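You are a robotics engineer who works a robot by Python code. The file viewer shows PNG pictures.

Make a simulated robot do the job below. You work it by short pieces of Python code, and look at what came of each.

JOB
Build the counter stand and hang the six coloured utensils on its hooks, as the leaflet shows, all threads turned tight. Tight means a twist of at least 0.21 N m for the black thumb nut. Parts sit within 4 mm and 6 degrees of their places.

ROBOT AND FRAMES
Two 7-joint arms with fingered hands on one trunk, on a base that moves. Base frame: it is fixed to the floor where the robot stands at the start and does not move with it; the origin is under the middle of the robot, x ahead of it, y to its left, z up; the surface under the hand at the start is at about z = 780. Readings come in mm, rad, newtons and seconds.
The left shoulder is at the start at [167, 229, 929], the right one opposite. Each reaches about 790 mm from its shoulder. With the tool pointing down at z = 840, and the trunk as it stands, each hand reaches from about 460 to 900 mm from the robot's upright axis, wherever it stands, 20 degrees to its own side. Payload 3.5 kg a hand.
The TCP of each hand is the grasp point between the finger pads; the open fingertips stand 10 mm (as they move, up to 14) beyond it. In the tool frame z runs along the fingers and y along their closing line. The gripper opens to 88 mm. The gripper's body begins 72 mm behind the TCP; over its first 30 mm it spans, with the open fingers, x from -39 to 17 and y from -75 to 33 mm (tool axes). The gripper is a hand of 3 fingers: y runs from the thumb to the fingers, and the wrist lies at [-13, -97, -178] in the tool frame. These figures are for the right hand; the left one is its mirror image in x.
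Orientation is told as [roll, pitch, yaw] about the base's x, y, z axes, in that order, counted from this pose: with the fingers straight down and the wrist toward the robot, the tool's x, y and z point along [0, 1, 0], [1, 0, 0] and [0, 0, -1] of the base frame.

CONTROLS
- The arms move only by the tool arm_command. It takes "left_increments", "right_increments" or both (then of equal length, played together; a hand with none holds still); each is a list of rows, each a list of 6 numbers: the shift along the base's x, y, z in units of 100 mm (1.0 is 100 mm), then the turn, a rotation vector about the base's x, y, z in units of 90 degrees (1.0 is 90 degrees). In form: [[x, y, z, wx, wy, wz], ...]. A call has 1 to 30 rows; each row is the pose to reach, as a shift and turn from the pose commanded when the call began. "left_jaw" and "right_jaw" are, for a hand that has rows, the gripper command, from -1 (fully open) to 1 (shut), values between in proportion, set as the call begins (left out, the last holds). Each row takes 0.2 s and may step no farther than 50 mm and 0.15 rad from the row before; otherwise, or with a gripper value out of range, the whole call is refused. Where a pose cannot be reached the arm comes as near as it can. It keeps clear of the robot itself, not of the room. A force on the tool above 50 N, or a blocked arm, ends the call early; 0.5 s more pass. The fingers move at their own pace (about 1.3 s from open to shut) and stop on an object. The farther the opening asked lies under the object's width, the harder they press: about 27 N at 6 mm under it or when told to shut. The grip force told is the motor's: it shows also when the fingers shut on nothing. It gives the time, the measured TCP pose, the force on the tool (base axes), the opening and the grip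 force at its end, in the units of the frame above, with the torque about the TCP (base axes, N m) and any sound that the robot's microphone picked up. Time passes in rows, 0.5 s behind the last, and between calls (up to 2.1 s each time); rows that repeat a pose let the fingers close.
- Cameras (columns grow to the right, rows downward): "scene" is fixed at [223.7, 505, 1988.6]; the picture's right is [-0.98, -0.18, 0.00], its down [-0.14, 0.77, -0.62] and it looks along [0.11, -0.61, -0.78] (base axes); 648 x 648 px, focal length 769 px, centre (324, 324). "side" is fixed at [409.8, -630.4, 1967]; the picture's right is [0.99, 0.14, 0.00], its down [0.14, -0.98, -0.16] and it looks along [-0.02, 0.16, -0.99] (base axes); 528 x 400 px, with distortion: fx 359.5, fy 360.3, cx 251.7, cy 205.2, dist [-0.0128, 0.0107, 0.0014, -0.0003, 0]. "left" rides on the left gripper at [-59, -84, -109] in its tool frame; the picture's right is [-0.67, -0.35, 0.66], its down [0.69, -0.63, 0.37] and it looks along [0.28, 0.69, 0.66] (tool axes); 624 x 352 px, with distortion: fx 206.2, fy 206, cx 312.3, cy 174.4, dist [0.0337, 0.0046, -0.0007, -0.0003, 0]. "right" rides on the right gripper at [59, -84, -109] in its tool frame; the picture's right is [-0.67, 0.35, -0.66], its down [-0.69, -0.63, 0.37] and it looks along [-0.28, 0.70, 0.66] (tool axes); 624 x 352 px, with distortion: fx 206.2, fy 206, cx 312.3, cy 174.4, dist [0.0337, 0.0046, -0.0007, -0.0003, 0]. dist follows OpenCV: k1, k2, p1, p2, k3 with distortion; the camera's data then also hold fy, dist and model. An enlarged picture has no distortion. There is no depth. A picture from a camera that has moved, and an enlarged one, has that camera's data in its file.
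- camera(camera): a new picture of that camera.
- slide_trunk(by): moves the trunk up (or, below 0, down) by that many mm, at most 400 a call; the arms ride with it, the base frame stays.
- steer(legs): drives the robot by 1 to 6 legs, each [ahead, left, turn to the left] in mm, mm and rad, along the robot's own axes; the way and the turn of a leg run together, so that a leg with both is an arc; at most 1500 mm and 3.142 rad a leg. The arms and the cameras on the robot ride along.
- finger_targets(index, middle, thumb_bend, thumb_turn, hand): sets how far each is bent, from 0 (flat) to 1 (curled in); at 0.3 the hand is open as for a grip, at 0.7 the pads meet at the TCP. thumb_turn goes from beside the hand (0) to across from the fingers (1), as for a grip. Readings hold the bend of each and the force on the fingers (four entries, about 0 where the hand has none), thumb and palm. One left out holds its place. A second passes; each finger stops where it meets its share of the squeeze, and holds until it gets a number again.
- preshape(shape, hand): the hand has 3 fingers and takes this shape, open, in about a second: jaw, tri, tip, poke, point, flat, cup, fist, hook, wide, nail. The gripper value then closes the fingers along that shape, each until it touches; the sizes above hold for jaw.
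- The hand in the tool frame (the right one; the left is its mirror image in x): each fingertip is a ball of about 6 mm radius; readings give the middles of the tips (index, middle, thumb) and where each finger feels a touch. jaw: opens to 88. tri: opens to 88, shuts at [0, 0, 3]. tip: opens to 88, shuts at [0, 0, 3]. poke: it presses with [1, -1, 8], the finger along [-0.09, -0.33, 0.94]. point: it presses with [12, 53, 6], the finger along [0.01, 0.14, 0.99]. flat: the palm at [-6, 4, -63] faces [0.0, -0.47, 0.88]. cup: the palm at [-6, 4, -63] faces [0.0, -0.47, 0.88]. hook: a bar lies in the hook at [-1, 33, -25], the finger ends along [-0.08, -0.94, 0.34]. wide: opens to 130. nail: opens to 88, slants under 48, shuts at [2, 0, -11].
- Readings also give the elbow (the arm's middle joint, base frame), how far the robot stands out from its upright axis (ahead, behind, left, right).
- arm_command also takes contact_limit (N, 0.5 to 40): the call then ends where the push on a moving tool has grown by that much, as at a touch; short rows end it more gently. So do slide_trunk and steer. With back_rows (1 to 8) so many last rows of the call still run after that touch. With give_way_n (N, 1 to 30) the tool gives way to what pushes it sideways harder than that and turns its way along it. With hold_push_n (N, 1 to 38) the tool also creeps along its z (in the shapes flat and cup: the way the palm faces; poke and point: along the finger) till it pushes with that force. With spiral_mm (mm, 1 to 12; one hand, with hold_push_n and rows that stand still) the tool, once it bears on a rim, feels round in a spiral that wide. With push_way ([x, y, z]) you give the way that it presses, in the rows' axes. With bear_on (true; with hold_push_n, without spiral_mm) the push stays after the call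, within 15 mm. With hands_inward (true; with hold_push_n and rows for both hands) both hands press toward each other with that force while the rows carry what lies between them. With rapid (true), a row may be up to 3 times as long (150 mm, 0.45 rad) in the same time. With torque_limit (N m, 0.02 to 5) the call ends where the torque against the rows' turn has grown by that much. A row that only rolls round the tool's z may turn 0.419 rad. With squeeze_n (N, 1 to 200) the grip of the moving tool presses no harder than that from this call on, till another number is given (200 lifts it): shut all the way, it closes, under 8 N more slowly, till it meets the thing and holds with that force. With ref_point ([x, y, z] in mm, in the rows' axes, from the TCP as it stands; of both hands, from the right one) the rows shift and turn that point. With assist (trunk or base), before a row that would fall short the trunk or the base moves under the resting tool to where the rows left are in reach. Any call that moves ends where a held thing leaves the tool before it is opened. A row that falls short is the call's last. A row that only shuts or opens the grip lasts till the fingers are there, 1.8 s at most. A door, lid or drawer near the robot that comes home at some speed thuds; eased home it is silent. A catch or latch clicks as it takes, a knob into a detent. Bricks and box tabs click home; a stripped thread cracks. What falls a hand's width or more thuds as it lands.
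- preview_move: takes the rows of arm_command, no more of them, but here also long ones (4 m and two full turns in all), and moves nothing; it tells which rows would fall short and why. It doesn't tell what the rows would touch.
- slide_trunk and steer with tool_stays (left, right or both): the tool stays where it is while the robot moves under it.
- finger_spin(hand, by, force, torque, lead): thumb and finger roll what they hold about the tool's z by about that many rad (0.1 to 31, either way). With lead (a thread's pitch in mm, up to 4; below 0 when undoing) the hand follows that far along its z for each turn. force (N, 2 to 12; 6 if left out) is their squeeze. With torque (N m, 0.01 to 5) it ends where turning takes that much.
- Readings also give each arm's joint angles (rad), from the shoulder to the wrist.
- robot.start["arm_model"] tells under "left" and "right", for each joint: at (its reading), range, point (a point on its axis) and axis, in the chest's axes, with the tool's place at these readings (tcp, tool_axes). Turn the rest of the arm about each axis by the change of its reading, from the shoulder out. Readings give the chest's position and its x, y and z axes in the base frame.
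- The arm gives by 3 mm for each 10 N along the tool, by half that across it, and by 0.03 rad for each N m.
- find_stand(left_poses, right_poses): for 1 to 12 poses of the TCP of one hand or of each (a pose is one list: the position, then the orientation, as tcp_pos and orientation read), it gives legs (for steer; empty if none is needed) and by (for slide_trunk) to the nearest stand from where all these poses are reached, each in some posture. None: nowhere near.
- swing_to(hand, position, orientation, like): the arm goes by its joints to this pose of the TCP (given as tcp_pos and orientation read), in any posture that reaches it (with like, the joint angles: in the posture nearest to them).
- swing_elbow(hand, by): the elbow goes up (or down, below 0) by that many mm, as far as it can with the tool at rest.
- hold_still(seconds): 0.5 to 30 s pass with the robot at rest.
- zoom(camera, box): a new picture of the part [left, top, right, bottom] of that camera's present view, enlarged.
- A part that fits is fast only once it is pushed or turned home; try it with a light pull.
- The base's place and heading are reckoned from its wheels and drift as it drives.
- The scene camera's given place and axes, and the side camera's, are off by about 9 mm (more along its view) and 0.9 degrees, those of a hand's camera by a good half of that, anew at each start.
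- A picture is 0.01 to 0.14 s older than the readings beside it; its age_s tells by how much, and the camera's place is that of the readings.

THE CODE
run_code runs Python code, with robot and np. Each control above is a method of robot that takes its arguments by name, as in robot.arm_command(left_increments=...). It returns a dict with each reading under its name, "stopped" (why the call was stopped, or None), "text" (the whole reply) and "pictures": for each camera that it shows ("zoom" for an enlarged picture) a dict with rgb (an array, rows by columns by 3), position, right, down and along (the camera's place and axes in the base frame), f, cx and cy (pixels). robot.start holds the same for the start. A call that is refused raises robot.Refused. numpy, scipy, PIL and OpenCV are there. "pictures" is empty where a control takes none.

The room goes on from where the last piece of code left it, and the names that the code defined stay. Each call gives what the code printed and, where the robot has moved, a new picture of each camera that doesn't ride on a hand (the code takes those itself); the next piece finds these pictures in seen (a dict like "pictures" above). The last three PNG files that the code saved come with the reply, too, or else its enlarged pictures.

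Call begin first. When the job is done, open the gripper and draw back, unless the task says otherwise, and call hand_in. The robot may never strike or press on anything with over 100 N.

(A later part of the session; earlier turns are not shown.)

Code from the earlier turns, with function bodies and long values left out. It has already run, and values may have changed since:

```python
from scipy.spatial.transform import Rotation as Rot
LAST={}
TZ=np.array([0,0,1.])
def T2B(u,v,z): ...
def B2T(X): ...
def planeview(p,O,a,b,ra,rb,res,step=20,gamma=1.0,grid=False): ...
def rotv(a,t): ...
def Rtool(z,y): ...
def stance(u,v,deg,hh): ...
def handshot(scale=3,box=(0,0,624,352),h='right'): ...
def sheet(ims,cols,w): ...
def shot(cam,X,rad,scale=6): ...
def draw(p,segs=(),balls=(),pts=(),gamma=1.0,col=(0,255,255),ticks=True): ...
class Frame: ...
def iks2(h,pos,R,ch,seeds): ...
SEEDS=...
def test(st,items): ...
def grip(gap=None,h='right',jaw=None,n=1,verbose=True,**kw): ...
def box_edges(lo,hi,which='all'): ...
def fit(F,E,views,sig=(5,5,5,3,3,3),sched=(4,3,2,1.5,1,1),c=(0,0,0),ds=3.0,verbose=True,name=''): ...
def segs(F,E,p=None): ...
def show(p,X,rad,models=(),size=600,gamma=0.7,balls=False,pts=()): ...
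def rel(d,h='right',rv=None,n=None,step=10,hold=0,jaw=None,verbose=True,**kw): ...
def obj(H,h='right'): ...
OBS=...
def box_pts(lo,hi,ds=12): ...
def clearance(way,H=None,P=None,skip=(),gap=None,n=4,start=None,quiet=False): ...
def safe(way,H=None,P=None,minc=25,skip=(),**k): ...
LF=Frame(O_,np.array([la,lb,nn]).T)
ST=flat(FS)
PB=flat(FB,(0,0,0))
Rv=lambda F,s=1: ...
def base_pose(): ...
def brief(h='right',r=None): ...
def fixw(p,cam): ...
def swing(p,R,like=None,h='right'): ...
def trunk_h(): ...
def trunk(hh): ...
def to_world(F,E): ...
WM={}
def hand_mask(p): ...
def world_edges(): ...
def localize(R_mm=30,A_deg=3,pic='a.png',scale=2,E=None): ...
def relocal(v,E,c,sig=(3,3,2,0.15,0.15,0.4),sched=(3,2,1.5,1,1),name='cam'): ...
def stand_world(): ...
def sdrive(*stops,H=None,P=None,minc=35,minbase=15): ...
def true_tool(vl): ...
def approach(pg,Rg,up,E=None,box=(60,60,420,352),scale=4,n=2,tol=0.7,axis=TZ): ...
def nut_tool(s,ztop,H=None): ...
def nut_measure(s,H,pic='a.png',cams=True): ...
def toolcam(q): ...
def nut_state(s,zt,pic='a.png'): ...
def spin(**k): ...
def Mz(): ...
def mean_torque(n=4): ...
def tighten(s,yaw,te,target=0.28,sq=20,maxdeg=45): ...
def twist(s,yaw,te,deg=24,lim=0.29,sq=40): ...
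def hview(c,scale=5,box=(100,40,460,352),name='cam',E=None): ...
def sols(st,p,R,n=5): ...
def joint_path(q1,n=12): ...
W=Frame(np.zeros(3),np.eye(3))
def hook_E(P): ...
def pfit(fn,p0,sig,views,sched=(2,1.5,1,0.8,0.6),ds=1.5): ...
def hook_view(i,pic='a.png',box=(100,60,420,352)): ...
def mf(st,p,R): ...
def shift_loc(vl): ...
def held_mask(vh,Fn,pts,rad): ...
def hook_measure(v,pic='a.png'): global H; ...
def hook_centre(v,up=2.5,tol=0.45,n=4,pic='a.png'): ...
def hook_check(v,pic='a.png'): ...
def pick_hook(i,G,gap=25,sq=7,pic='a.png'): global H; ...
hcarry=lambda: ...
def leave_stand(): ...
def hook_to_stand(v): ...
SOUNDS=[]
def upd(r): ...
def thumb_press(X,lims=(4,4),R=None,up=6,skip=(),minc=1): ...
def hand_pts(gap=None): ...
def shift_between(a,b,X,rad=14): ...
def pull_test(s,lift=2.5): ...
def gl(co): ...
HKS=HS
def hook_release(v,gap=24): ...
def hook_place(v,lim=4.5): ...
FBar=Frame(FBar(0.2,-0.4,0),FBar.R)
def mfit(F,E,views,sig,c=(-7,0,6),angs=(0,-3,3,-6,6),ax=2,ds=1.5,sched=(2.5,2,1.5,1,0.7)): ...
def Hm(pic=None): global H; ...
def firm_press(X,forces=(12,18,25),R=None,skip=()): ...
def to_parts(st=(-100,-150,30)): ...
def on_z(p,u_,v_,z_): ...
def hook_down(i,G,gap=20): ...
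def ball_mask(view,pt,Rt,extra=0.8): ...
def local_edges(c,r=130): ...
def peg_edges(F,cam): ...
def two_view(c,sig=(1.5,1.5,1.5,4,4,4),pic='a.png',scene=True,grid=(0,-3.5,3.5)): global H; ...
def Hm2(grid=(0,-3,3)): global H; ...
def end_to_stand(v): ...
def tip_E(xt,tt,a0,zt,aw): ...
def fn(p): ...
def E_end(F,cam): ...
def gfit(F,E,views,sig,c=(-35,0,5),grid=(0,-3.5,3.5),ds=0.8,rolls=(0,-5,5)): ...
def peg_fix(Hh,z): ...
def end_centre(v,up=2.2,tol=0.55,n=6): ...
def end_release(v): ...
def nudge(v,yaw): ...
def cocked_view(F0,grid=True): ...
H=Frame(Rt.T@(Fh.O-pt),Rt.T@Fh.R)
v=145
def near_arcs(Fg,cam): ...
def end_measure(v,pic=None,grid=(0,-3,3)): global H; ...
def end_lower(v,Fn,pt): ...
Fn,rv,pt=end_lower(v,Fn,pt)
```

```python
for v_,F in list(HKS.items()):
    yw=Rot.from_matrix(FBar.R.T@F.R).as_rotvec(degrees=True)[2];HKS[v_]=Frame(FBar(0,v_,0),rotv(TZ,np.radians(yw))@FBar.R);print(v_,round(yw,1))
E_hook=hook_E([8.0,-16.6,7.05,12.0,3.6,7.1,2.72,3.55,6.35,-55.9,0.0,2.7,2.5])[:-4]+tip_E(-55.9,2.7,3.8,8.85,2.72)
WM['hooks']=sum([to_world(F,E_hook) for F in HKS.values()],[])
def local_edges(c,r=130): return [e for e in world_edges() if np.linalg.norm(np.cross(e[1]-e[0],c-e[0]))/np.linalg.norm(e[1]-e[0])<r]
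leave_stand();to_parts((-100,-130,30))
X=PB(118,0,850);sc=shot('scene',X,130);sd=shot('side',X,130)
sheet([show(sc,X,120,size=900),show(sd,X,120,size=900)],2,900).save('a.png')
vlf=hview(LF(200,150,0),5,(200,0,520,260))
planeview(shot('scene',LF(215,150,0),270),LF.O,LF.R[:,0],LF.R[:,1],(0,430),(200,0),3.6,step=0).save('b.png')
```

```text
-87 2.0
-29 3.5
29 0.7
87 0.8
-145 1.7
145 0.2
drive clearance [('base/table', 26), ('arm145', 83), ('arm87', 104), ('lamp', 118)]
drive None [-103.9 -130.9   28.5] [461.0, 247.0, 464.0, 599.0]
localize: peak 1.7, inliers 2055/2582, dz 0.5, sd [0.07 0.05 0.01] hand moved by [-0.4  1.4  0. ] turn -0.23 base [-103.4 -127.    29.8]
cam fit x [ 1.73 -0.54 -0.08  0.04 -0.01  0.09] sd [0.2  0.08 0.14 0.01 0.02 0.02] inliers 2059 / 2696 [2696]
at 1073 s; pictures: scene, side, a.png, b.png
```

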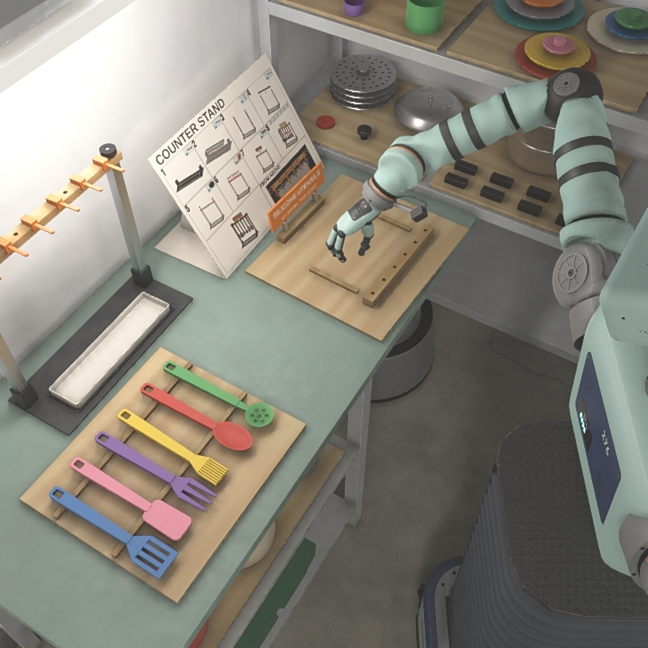

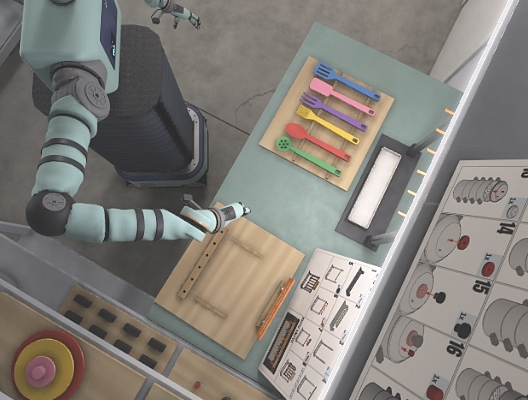

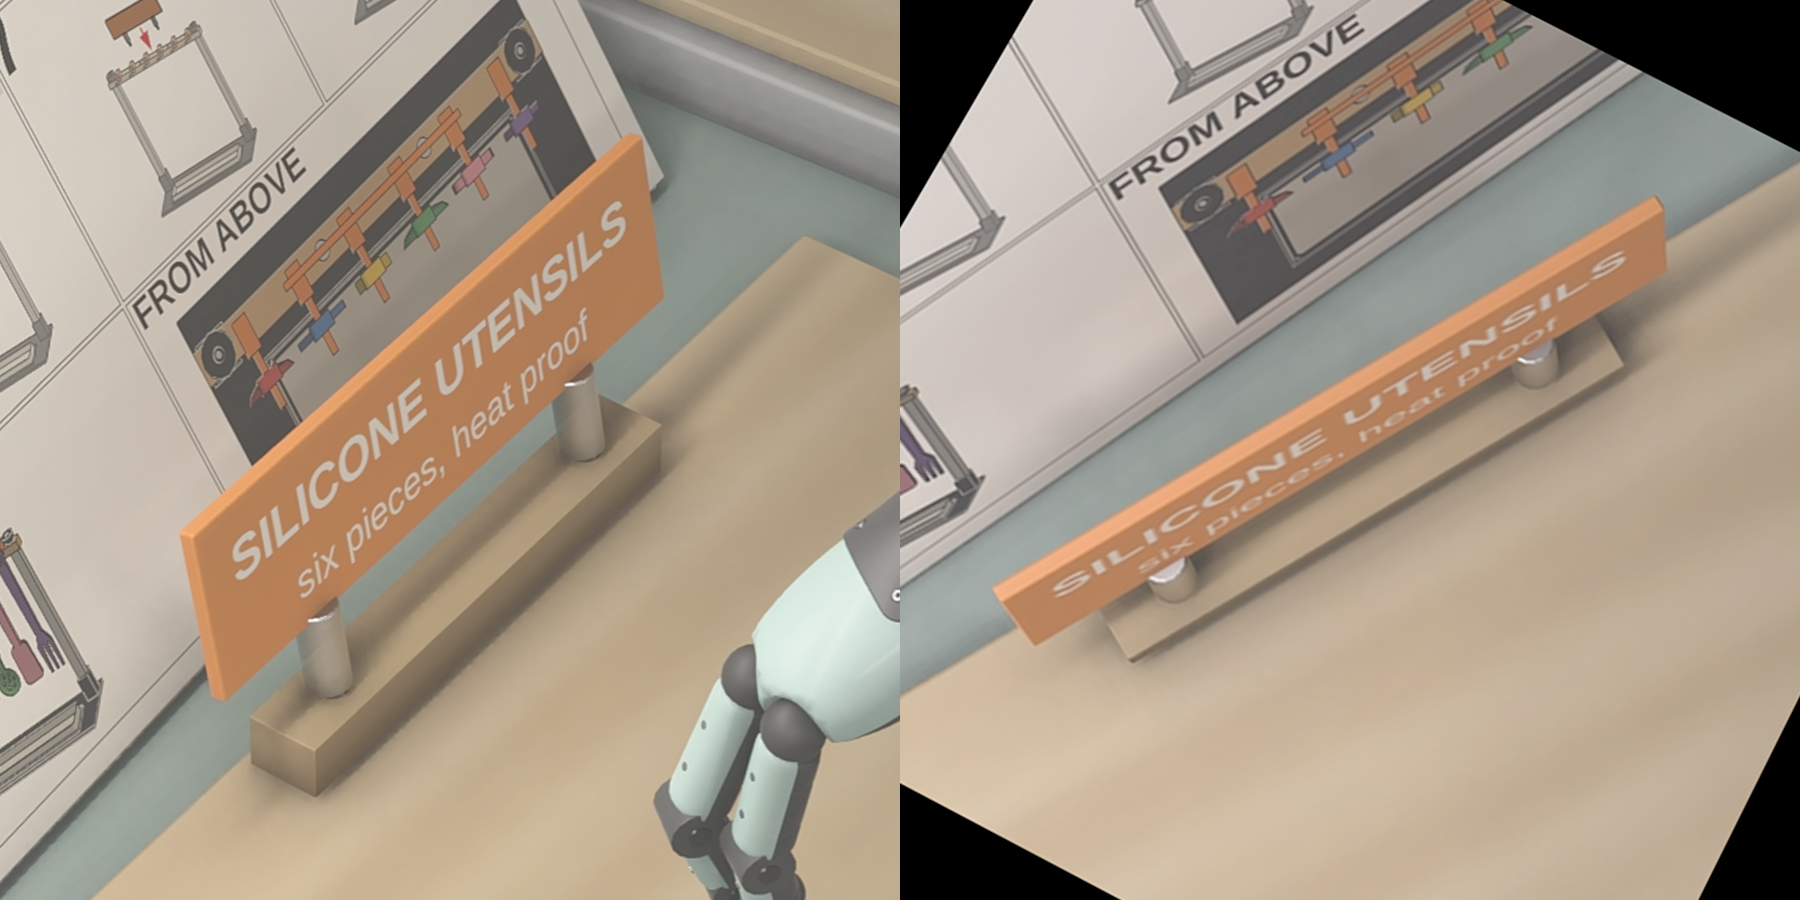

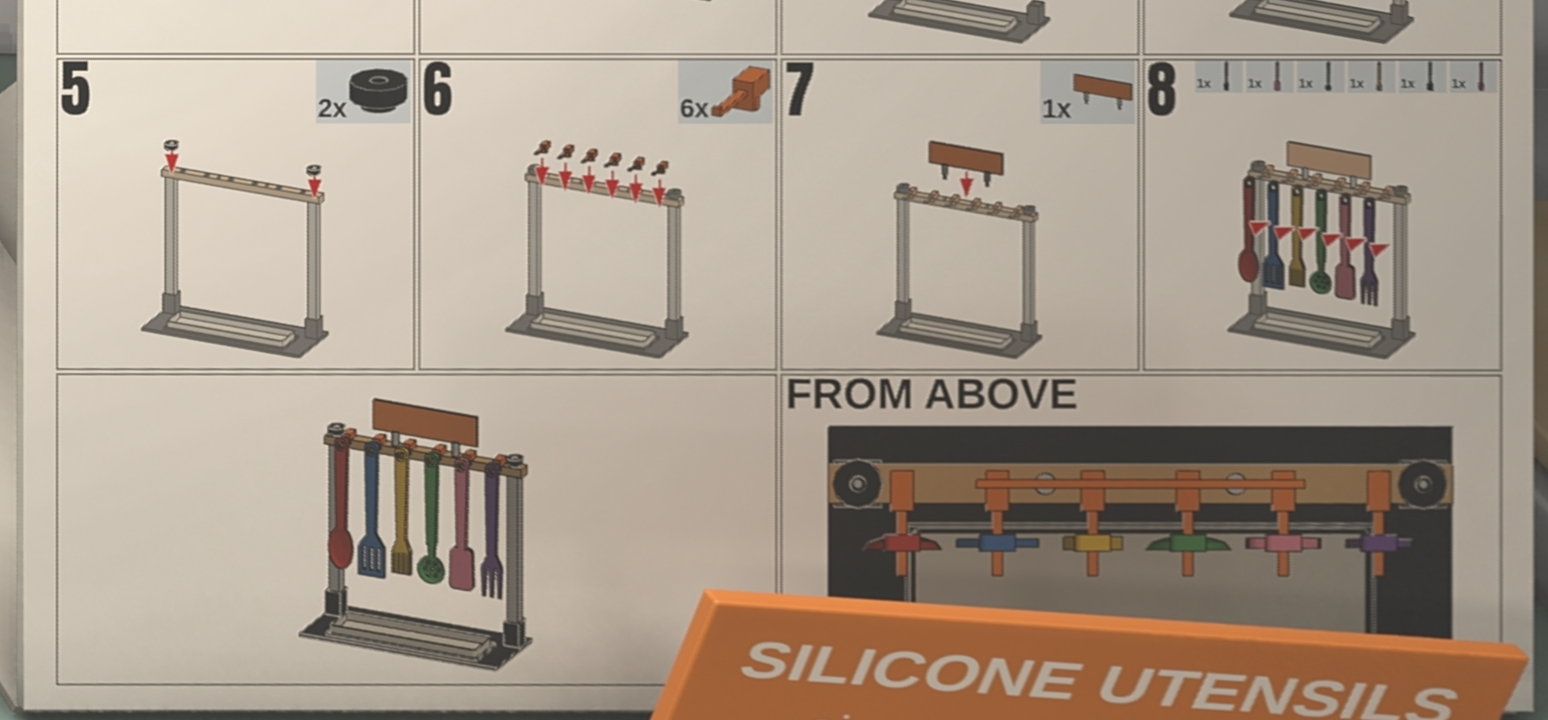

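```python
def sign_E(t,w,z0,z1): return box_edges((-t,-w,z0),(t,w,z1))
def leg_E(F,cam,r=6,z0=0.5,z1=22):
    E=[];Z=np.array([0,0,1.])
    for y in(58,-58):
        c=F.inv(cam['position'])-[0,y,0];a=np.array([c[0],c[1],0]);a/=np.linalg.norm(a);b=np.array([-a[1],a[0],0]);o=np.array([0,y,0.])
        E+=[(o+s*r*b+Z*z0,o+s*r*b+Z*z1,a,a) for s in(1,-1)]
    return E
def sfr(x): return Frame(PB(114.5+x[0],x[1],809.7+x[2]),PB.R@Rot.from_rotvec(np.radians(x[3:6])).as_matrix())
vh=hview(PB(118,0,850),5,(280,100,624,352));vh['occl']=None;ball_mask(vh,*true_tool(vh),3)
def fn(p):
    F=sfr(p[4:]);return to_world(F,sign_E(*p[:4]))
ps,sdv=pfit(fn,[2.5,100,24,74,0,0,0.7,0,8,0],[.5,2,2,2,3,2,.3,1,3,2],[sc,sd],sched=(5,4,3,2,1.5,1,0.8),ds=3);print(ps.round(2),sdv.round(2))
FS=sfr(ps[4:]);E_sign=sign_E(*ps[:4])
sheet([show(q,FS(0,0,40),115,[(FS,E_sign+leg_E(FS,q)),(W,WM['holder'])],size=900) for q in(sc,sd)],2,900).save('a.png')
def Rsign(F,phi): return rotv(F.u,np.radians(phi))@Rtool(-F.R[:,2],F.u)
FSg=Frame(FBar(0,0,0),FBar.R)
for phi in(0,30,-30):
    print('phi',phi,'wrist at hover',B2T(FSg(0,0,60+22)+Rsign(FSg,phi)@np.array([-13,-97,-178.])).round(0),'at pick',B2T(FS(0,0,60)+Rsign(FS,phi)@np.array([-13,-97,-178.])).round(0))
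    for st in[(0,-150,20,150),(0,-150,40,150),(50,-200,45,170),(80,-300,50,170),(-20,-100,10,150)]: test(st,[('pick',FS(0,0,60),Rsign(FS,phi)),('up',FS(0,0,110),Rsign(FS,phi))])
    for st in[(135,-100,80,220),(135,-200,80,220),(135,-280,80,220),(105,-100,70,220),(105,-200,70,220),(150,-250,90,220)]: test(st,[('place',FSg(0,0,60),Rsign(FSg,phi)),('up',FSg(0,0,85),Rsign(FSg,phi))])
```

```text
cam fit x [-0.3  -0.38 -0.08  0.01 -0.11  0.03] sd [0.33 0.25 0.25 0.04 0.04 0.08] inliers 539 / 682 [682]
inl 409 477
[ 1.66 98.99 24.47 78.06  1.98 -0.04  0.8  -0.13  6.06 -0.02] [0.05 0.11 0.34 0.33 0.16 0.12 0.29 0.1  0.13 0.05]
phi 0 wrist at hover [ 809.  -34. 1383.] at pick [ 651. -525. 1056.]
(0, -150, 20, 150)  pick:1.12 up:1.09
(0, -150, 40, 150)  pick:0.52 up:0.46
(50, -200, 45, 170)  pick:0.36 up:0.27
(80, -300, 50, 170)  pick:0.26 up:0.16
(-20, -100, 10, 150)  pick:0.49 up:0.42
(135, -100, 80, 220)  place:0.42 up:0.34
(135, -200, 80, 220)  place:0.54 up:0.54
(135, -280, 80, 220)  place:0.76 up:0.78
(105, -100, 70, 220)  place:0.54 up:0.57
(105, -200, 70, 220)  place:0.89 up:0.89
(150, -250, 90, 220)  place:0.40 up:0.33
phi 30 wrist at hover [ 810. -122. 1353.] at pick [ 643. -612. 1026.]
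(0, -150, 20, 150)  pick:0.76 up:0.74
(0, -150, 40, 150)  pick:0.47 up:0.57
(50, -200, 45, 170)  pick:0.48 up:0.16
(80, -300, 50, 170)  pick:0.31 up:0.19
(-20, -100, 10, 150)  pick:-- up:--
(135, -100, 80, 220)  place:0.46 up:0.51
(135, -200, 80, 220)  place:0.77 up:0.85
(135, -280, 80, 220)  place:0.99 up:0.96
(105, -100, 70, 220)  place:0.95 up:0.36
(105, -200, 70, 220)  place:0.55 up:0.57
(150, -250, 90, 220)  place:0.56 up:0.62
phi -30 wrist at hover [ 807.   56. 1366.] at pick [ 653. -434. 1039.]
(0, -150, 20, 150)  pick:1.22 up:1.20
(0, -150, 40, 150)  pick:0.57 up:0.51
(50, -200, 45, 170)  pick:0.45 up:0.37
(80, -300, 50, 170)  pick:0.43 up:0.34
(-20, -100, 10, 150)  pick:0.80 up:0.78
(135, -100, 80, 220)  place:0.40 up:0.43
(135, -200, 80, 220)  place:0.55 up:0.47
(135, -280, 80, 220)  place:0.59 up:0.55
(105, -100, 70, 220)  place:0.72 up:0.65
(105, -200, 70, 220)  place:0.72 up:0.70
(150, -250, 90, 220)  place:0.56 up:0.53
at 1073 s; pictures: a.png
```

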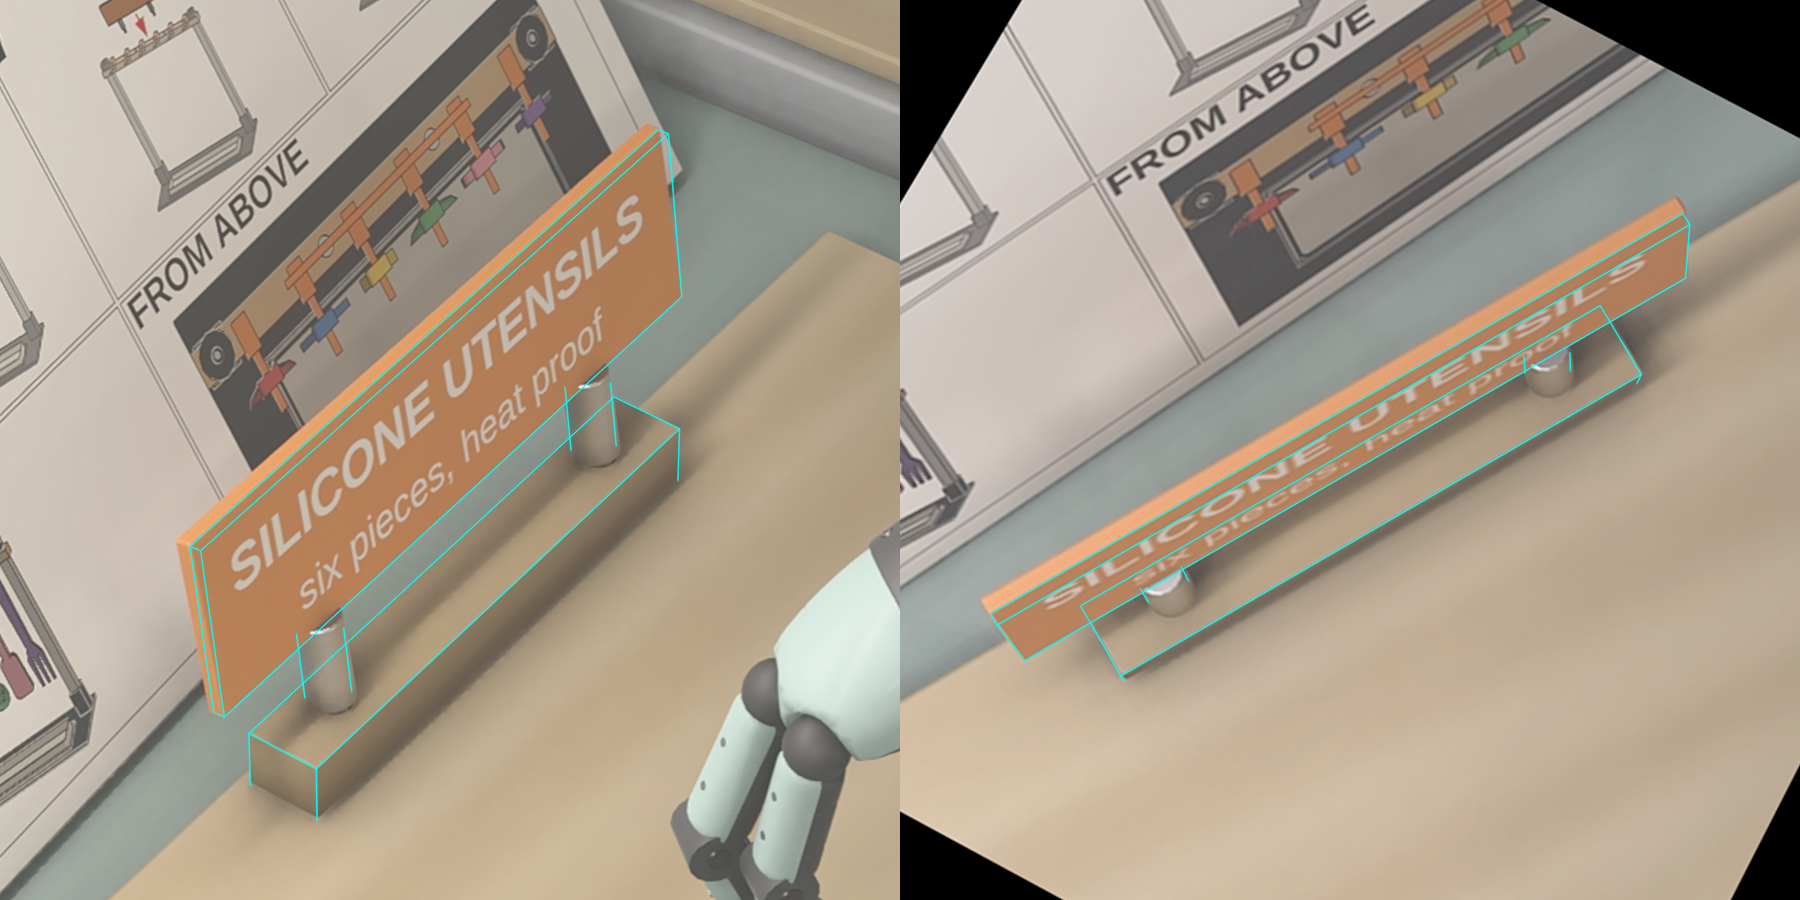

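```python
ps,sdv=pfit(fn,[2.5,99,24.5,78,1.0,0,0.8,0,9.8,0],[.3,1,1,1,1,1,.3,.5,1,1],[sc,sd],sched=(2,1.5,1,0.8),ds=3);print(ps.round(2),sdv.round(2))
FS=sfr(ps[4:]);E_sign=sign_E(*ps[:4])
sheet([show(q,FS(0,0,40),115,[(FS,E_sign+leg_E(FS,q))],size=900) for q in(sc,sd)],2,900).save('a.png')
print('pick');sols((0,-150,20,170),FS(0,0,62),Rsign(FS,30),6)
print('pick2');sols((-20,-200,30,190),FS(0,0,62),Rsign(FS,30),6)
print('place');sols((135,-260,80,220),FSg(0,0,62),Rsign(FSg,30),6)
print('place2');sols((105,-160,70,220),FSg(0,0,62),Rsign(FSg,30),6)
brief()
```

```text
inl 483 491
[ 2.34 99.32 24.45 78.28  1.17 -0.35  0.82 -0.07  9.53  0.01] [0.04 0.09 0.32 0.3  0.15 0.1  0.28 0.08 0.12 0.04]
pick
   0.62 [ 0.81  1.21 -0.3   0.65  2.07 -1.32  0.34] [ 379. -537. 1047.]
   0.61 [ 0.81  1.21 -0.3   0.65  2.07 -1.32  0.33] [ 379. -537. 1047.]
   0.53 [ 0.88  1.29 -0.64  0.66  2.33 -1.2   0.26] [ 380. -543. 1066.]
   0.36 [ 0.95  1.34 -0.87  0.66  2.5  -1.14  0.21] [ 381. -544. 1079.]
   0.33 [ 0.96  1.35 -0.92  0.66  2.54 -1.13  0.19] [ 382. -544. 1082.]
   0.29 [ 0.98  1.35 -0.97  0.66  2.57 -1.11  0.18] [ 382. -543. 1084.]
pick2
   0.70 [ 0.49  1.32 -0.24  0.79  2.16 -1.15  0.36] [ 374. -574. 1067.]
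   0.66 [ 0.49  1.34 -0.29  0.79  2.2  -1.12  0.35] [ 374. -575. 1071.]
   0.44 [ 0.56  1.42 -0.57  0.8   2.42 -1.02  0.27] [ 377. -576. 1092.]
   0.24 [ 0.67  1.48 -0.85  0.8   2.62 -0.95  0.17] [ 382. -574. 1109.]
   0.17 [ 0.72  1.5  -0.95  0.8   2.69 -0.92  0.14] [ 384. -573. 1114.]
   0.11 [ 0.76  1.51 -1.04  0.81  2.75 -0.91  0.11] [ 385. -572. 1119.]
place
   1.01 [-0.14  1.5   0.93  1.41  1.58 -1.79  1.7 ] [ 677. -312. 1164.]
   0.43 [-0.72  1.62  1.18  1.39  1.69 -1.49  1.68] [ 666. -342. 1220.]
   0.35 [ 1.42  2.21 -1.33  1.47  1.88 -1.12  1.58] [ 638. -347. 1289.]
   0.32 [ 1.1   2.24 -1.15  1.46  1.97 -1.    1.53] [ 628. -343. 1312.]
   0.32 [ 1.1   2.25 -1.15  1.46  1.97 -1.    1.53] [ 627. -343. 1312.]
   0.31 [ 1.02  2.26 -1.1   1.46  2.   -0.96  1.51] [ 624. -340. 1319.]
place2
   0.59 [-0.56  1.7   1.    1.28  1.8  -1.39  1.45] [ 621. -310. 1226.]
   0.44 [ 1.5   2.12 -1.37  1.37  1.97 -1.1   1.35] [ 601. -311. 1281.]
   0.42 [ 1.17  2.14 -1.15  1.36  2.06 -1.02  1.31] [ 595. -308. 1297.]
   0.42 [ 1.11  2.15 -1.1   1.36  2.08 -1.    1.3 ] [ 594. -308. 1300.]
   0.41 [ 1.04  2.16 -1.06  1.36  2.1  -0.98  1.29] [ 592. -306. 1304.]
   0.34 [ 0.63  2.23 -0.84  1.34  2.3  -0.83  1.17] [ 580. -294. 1332.]
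stop:  T [ 494.7 -341.1  959.9] F(T) [ 0.1 -0.3  0.2] M [ 0.01 -0.02  0.03] gap 23.3 q [ 0.62  2.02 -1.    1.88 -0.94  0.5   2.39] elbT [ 219. -540. 1283.]
at 1073 s; pictures: a.png
```

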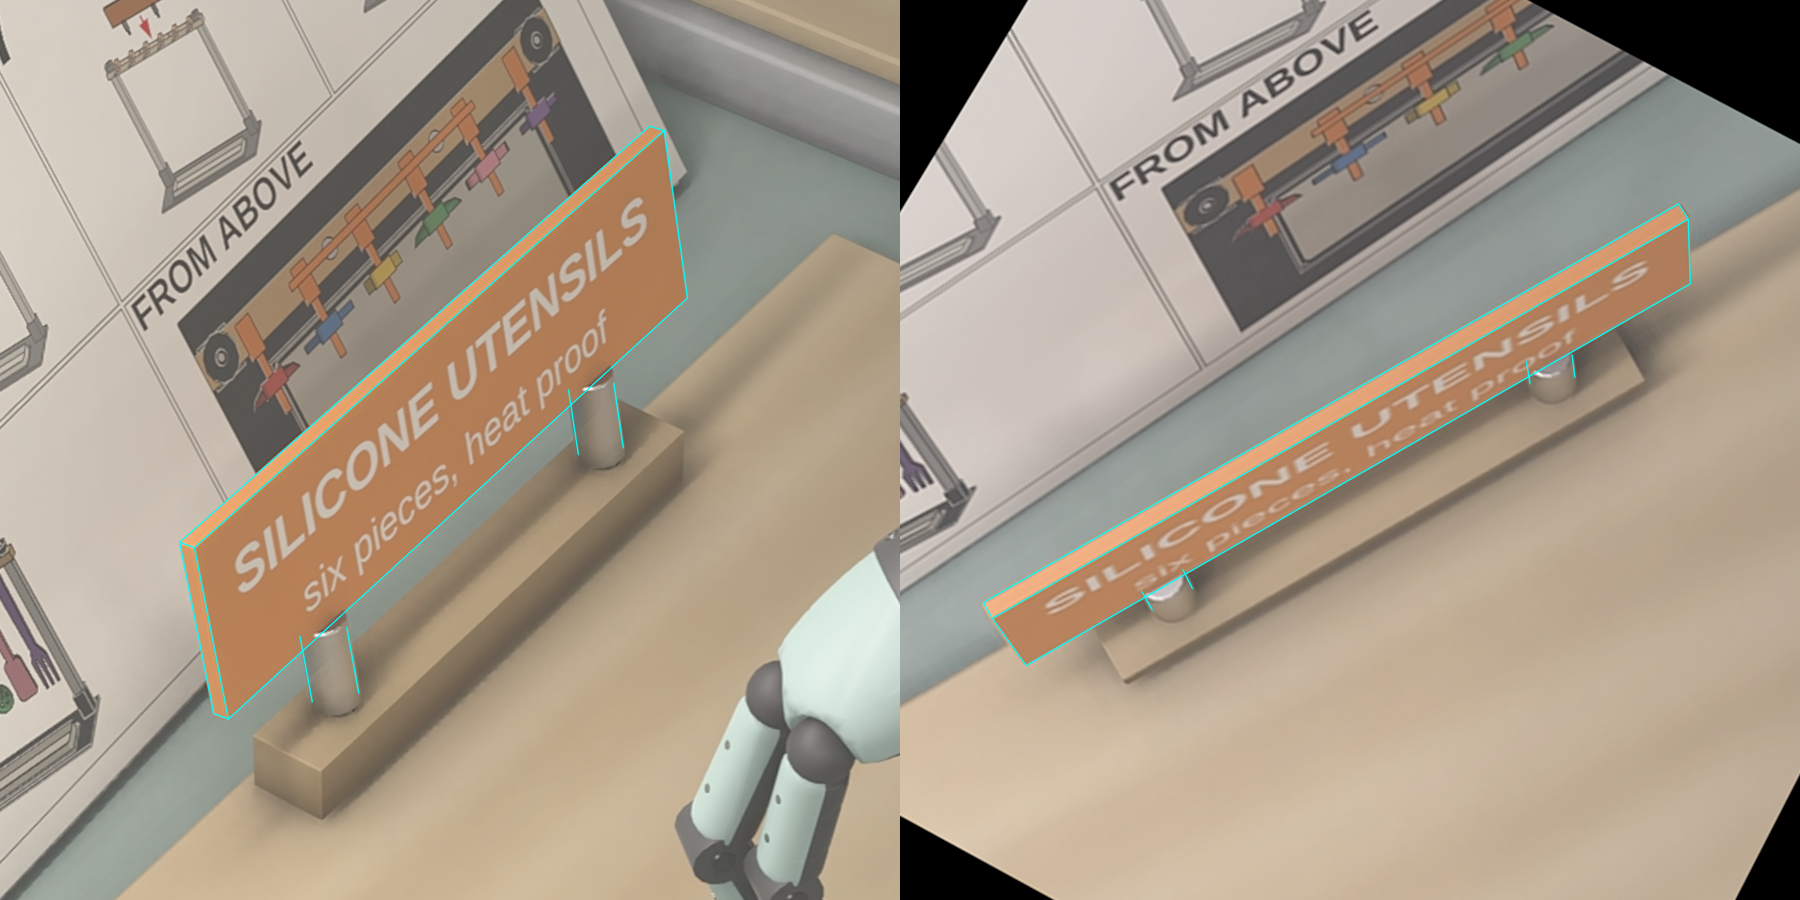

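```python
OBS['sign']=(FS,(-6,-100,-12),(6,100,79));WM['sign']=to_world(FS,E_sign)
FU=Frame(PB(114.5,0,809.7),PB.R)
pu=T2B(540,-370,1000);Ru=Rsign(FU,20)
o=[x for x in iks2('right',pu,Ru,stance(*base_pose(),trunk_h()),SEEDS) if x[1][5]<0 and x[1][4]>0]
for m_,q_,el in o[:5]: print(round(m_,2),q_.round(2),B2T(el).round(0))
way=joint_path(o[0][1]);clearance(way)
```

```text
0.52 [ 1.24  2.04 -1.53  1.86  1.71 -0.52  1.06] [ 201. -554. 1273.]
0.52 [ 1.12  2.04 -1.41  1.86  1.72 -0.5   1.05] [ 202. -552. 1276.]
0.51 [ 0.85  2.05 -1.17  1.86  1.76 -0.46  1.04] [ 203. -548. 1283.]
0.51 [ 0.83  2.05 -1.15  1.86  1.76 -0.46  1.04] [ 203. -548. 1284.]
0.44 [ 0.24  2.12 -0.66  1.83  1.9  -0.32  0.94] [ 209. -529. 1308.]
[ 501. -330.  977.] [ 0.05  0.12 -0.99] [ 211. -545. 1279.]
[ 514. -320.  993.] [ 0.1   0.21 -0.97] [ 210. -546. 1279.]
[ 530. -315. 1008.] [ 0.16  0.28 -0.95] [ 209. -547. 1278.]
[ 545. -317. 1021.] [ 0.22  0.32 -0.92] [ 208. -547. 1278.]
[ 558. -323. 1031.] [ 0.27  0.34 -0.9 ] [ 207. -548. 1278.]
[ 569. -332. 1036.] [ 0.3   0.34 -0.89] [ 206. -549. 1277.]
[ 576. -343. 1037.] [ 0.31  0.33 -0.89] [ 205. -550. 1277.]
[ 579. -355. 1034.] [ 0.3   0.31 -0.9 ] [ 204. -551. 1276.]
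[ 576. -364. 1027.] [ 0.26  0.3  -0.92] [ 203. -552. 1275.]
[ 569. -371. 1018.] [ 0.2   0.3  -0.93] [ 203. -553. 1275.]
[ 556. -373. 1008.] [ 0.12  0.31 -0.94] [ 202. -553. 1274.]
[ 540. -370. 1000.] [ 0.02  0.34 -0.94] [ 201. -554. 1273.]
clearance [('rail', (140.4, 'hand2', np.float64(0.0))), ('board', (152.2, 'hand1', np.float64(0.0))), ('table', (168.9, 'hand1', np.float64(0.0))), ('sign', (190.1, 'hand4', np.float64(11.0)))]
at 1073 s; pictures: none, as the robot has not moved
```

```python
swing(pu,Ru,like=o[2][1])
trunk(190)
safe([(T2B(520,-380,985),Ru)],verbose=False)
sdrive((-15,-190,28));localize(R_mm=20,A_deg=2,pic=None)
PHI=30;Rg=Rsign(FS,PHI);G_sign=np.array([0,1.0,62.5]);pg=FS(*G_sign);zs=FS.R[:,2]
grip(24,n=2,verbose=False)
clearance([(pg+zs*70-FS.u*40,Rg),(pg+zs*40,Rg),(pg,Rg)],skip=('sign',))
safe([(pg+zs*70-FS.u*40,Rg),(pg+zs*42,Rg)],minc=10)
d,vl=approach(pg,Rg,36,axis=zs,box=(60,30,460,352),tol=0.8);shift_loc(vl)
draw(vl,segs=segs(W,world_edges(),vl),gamma=0.8).save('a.png')
```

```text
stop:  T [ 539.7 -370.4 1000.1] F(T) [-0.3 -0.2  0.7] M [ 0.02 -0.03  0.01] gap 23.3 q [ 0.78  2.09 -1.13  1.88  1.78 -0.43  1.02] elbT [ 205. -543. 1291.]
trunk 190.0 None
drive clearance [('rack', 75), ('base/table', 121), ('sign', 130), ('rack_in', 137)]
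drive None [ -13.1 -189.4   28.3] [448.0, 260.0, 463.0, 588.0]
localize: peak 2.4, inliers 1051/1488, dz 0.3, sd [0.1  0.05 0.02] hand moved by [-0.4  0.3  0. ] turn -0.15 base [ -12.8 -187.4   28.2]
clearance [('leaflet', (34.6, 'hand5', np.float64(3.0))), ('board', (57.6, 'hand1', np.float64(3.0))), ('rack', (71.9, 'hand15', np.float64(1.18))), ('table', (73.0, 'hand1', np.float64(3.0)))]
stop:  T [ 737.9 -515.6  911.6] F(T) [-0.1 -0.3  0.1] M [-0.02 -0.04  0.  ] gap 22.6 q [ 0.86  1.54 -1.1   0.81  2.76 -0.99  0.16] elbT [ 387. -567. 1142.]
goto err T [ 0.9 -1.1  0.4] rot [-0.14  0.3   0.02] F [0.2, 0.6, -0.2] q [ 0.87  1.53 -1.11  0.8   2.75 -0.99  0.16] None
  approach err T [ 0.54 -1.26  1.8 ] rot [-0.36  0.19  0.23] 893 1077 [0.09 0.11 0.15]
  approach err T [ 0.53  0.08 -0.92] rot [-0.24  0.2   0.22] 893 1083 [0.08 0.11 0.13]
   base shifted [0.  0.1 0. ]
at 1084 s; pictures: scene, side, a.png
```

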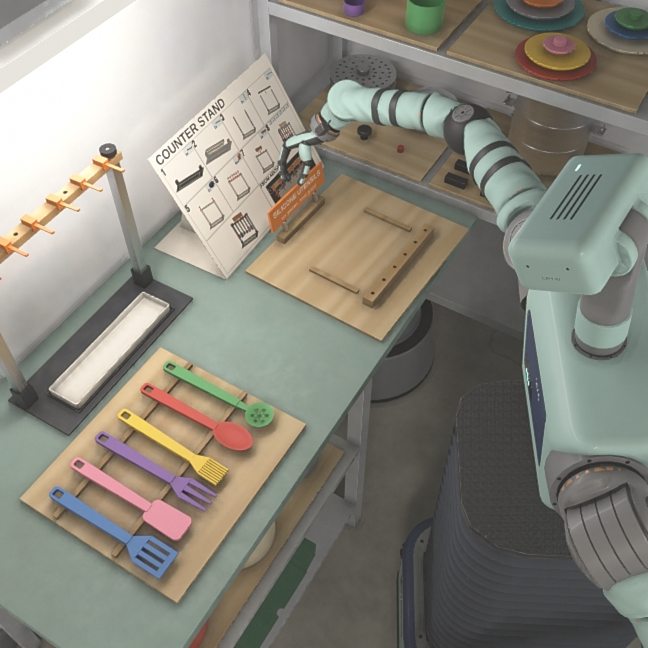

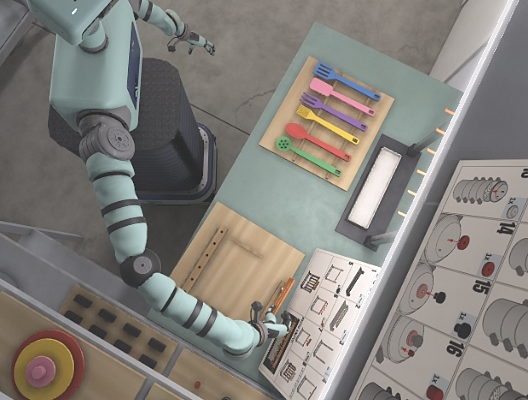

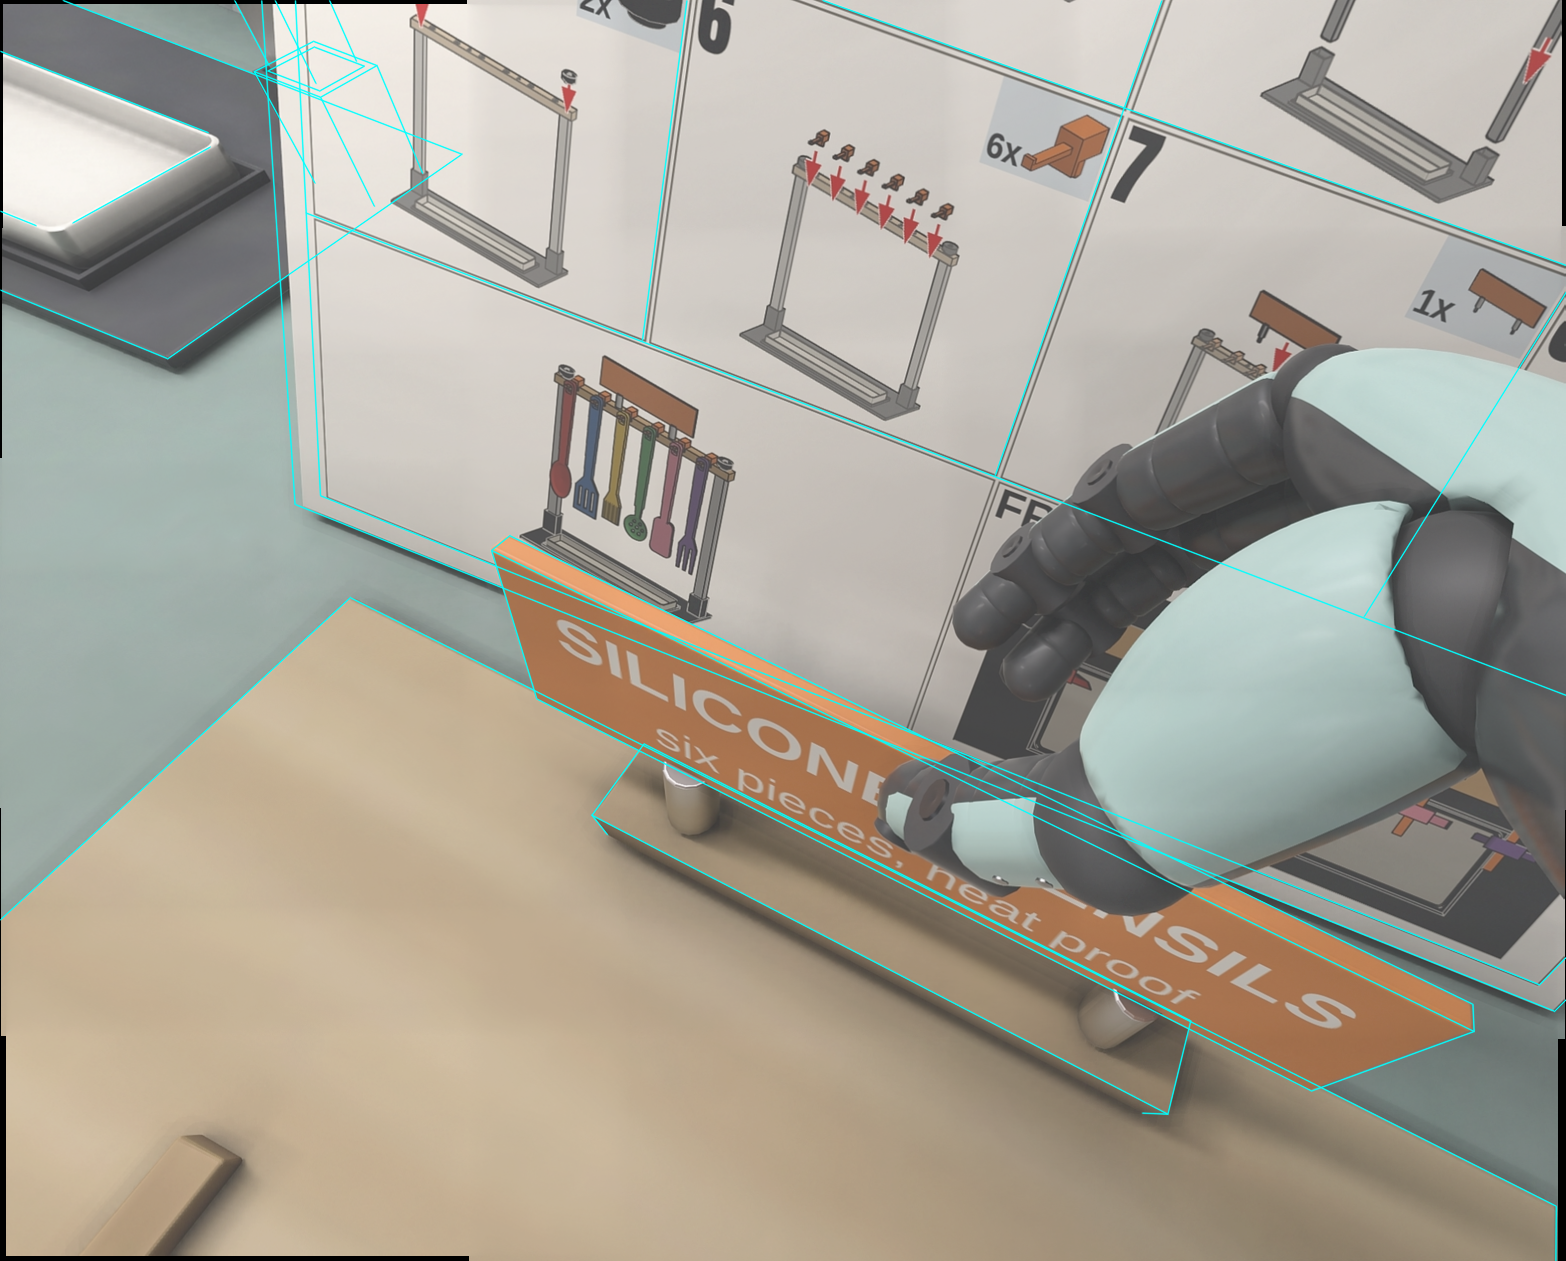

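```python
upd(robot.swing_elbow(hand='right',by=-40));brief()
d,vl=approach(pg,Rg,34,axis=zs,box=(60,30,460,352),tol=0.8)
r=rel(d-zs*34,step=4,contact_limit=2,hold=1);assert not r['stopped']
vl=hview(pg,4,(60,60,460,352),name=None);pt,Rt=true_tool(vl);print('tool in sign',FS.inv(pt).round(2),[FS.inv(pt+Rt@np.array(t)).round(1) for t in LAST['right_fingertips']])
d=pg-pt
if np.abs(d).max()>0.7: rel(d,n=1,hold=1,verbose=False)
grip(jaw=1,n=8,squeeze_n=10)
del WM['sign']
def sign_view(c,F0=None,pic='a.png',scene=True,sig=(1,1.5,1.5,3,3,3),rad=115):
    global H
    vh=fixw(handshot(4,(120,60,480,352)),'right');hand_mask(vh);F0=F0 or obj(H);held_mask(vh,F0,P_sign,7)
    vl=relocal(vh,world_edges(),c,sig=(3,3,3,.2,.2,.4),sched=(4,3,2,1.5,1,1),name=None);pt,Rt=true_tool(vl);hand_mask(vl);views=[vl]
    if H is not None: F0=Frame(pt+Rt@H.O,Rt@H.R)
    if scene:
        sv=ball_mask(shot('scene',F0(0,0,35),135),pt,Rt,4);held_mask(sv,F0,P_sign,7)
        sv=relocal(sv,local_edges(c,200),c,sig=(2,2,2,.02,.02,.02),sched=(3,2,1.5,1,1),name=None);ball_mask(sv,pt,Rt,2);views.append(sv)
    Fn=fit(F0,E_sign,views,sig=sig,c=(0,0,60),sched=(5,4,3,2,1.5,1,0.8),ds=2.5,verbose=False);H=Frame(Rt.T@(Fn.O-pt),Rt.T@Fn.R)
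    print('   t',LAST['time_s'],'sign moved in hand',Fn.x.round(2),Fn.n,Fn.ntot,'sd',Fn.sd.round(2))
    if pic: sheet([show(q,Fn(0,0,35),rad,[(Fn,E_sign+leg_E(Fn,q))],gamma=0.8,size=900) for q in views],len(views),900).save(pic)
    return Fn,pt,Rt,views
P_sign=np.r_[box_pts((-2.4,-99.5,24.5),(2.4,99.5,78.3),9),box_pts((-5,53,-14),(5,63,24),8),box_pts((-5,-63,-14),(5,-53,24),8)]
H=None;Fn,pt,Rt,vs=sign_view(pg,FS);print(FU.inv(Fn.O).round(2),Rot.from_matrix(FU.R.T@Fn.R).as_rotvec(degrees=True).round(1))
```

```text
stop:  T [ 738.5 -515.4  904.5] F(T) [-0.6  0.2  0.4] M [ 0.03 -0.01  0.05] gap 22.6 q [ 0.59  1.44 -0.46  0.82  2.33 -1.14  0.36] elbT [ 382. -572. 1098.]
goto err T [ 0.7 -0.4  0.3] rot [ 0.08 -0.18  0.18] F [-0.3, 0.1, 0.5] q [ 0.58  1.44 -0.45  0.82  2.34 -1.14  0.35] None
  approach err T [-0.2   0.21  2.04] rot [-0.15 -0.15  0.17] 778 1095 [0.08 0.11 0.14]
stop:  T [ 734.1 -515.8  869.2] F(T) [0. 0. 0.] M [-0.   -0.02  0.02] gap 22.6 q [ 0.54  1.38 -0.44  0.81  2.32 -1.08  0.29] elbT [ 375. -569. 1084.]
tool in sign [ 1.04  0.74 61.33] [array([19.7,  6.6, 60.5]), array([20. , -5.9, 54.3]), array([-17.8,   2.4,  58.7])]
gap 0.0 grip 9.7 tips [[7.2, 3.1, 3.9], [-9.1, 4.7, 3.4], [1.1, -9.1, 2.7]] ff [10.8, 1.4, 0.0, 0.0, 12.4, 0.0] F [-0.7, 0.4, 0.0] None
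   t 1090.9 sign moved in hand [ 0.4  -0.28  0.44  0.27  2.95  0.49] 313 389 sd [0.25 0.32 0.29 0.17 0.17 0.13]
[-1.4  -0.36  1.78] [ 0.2 12.5  0.5]
at 1091 s; pictures: scene, side, a.png
```

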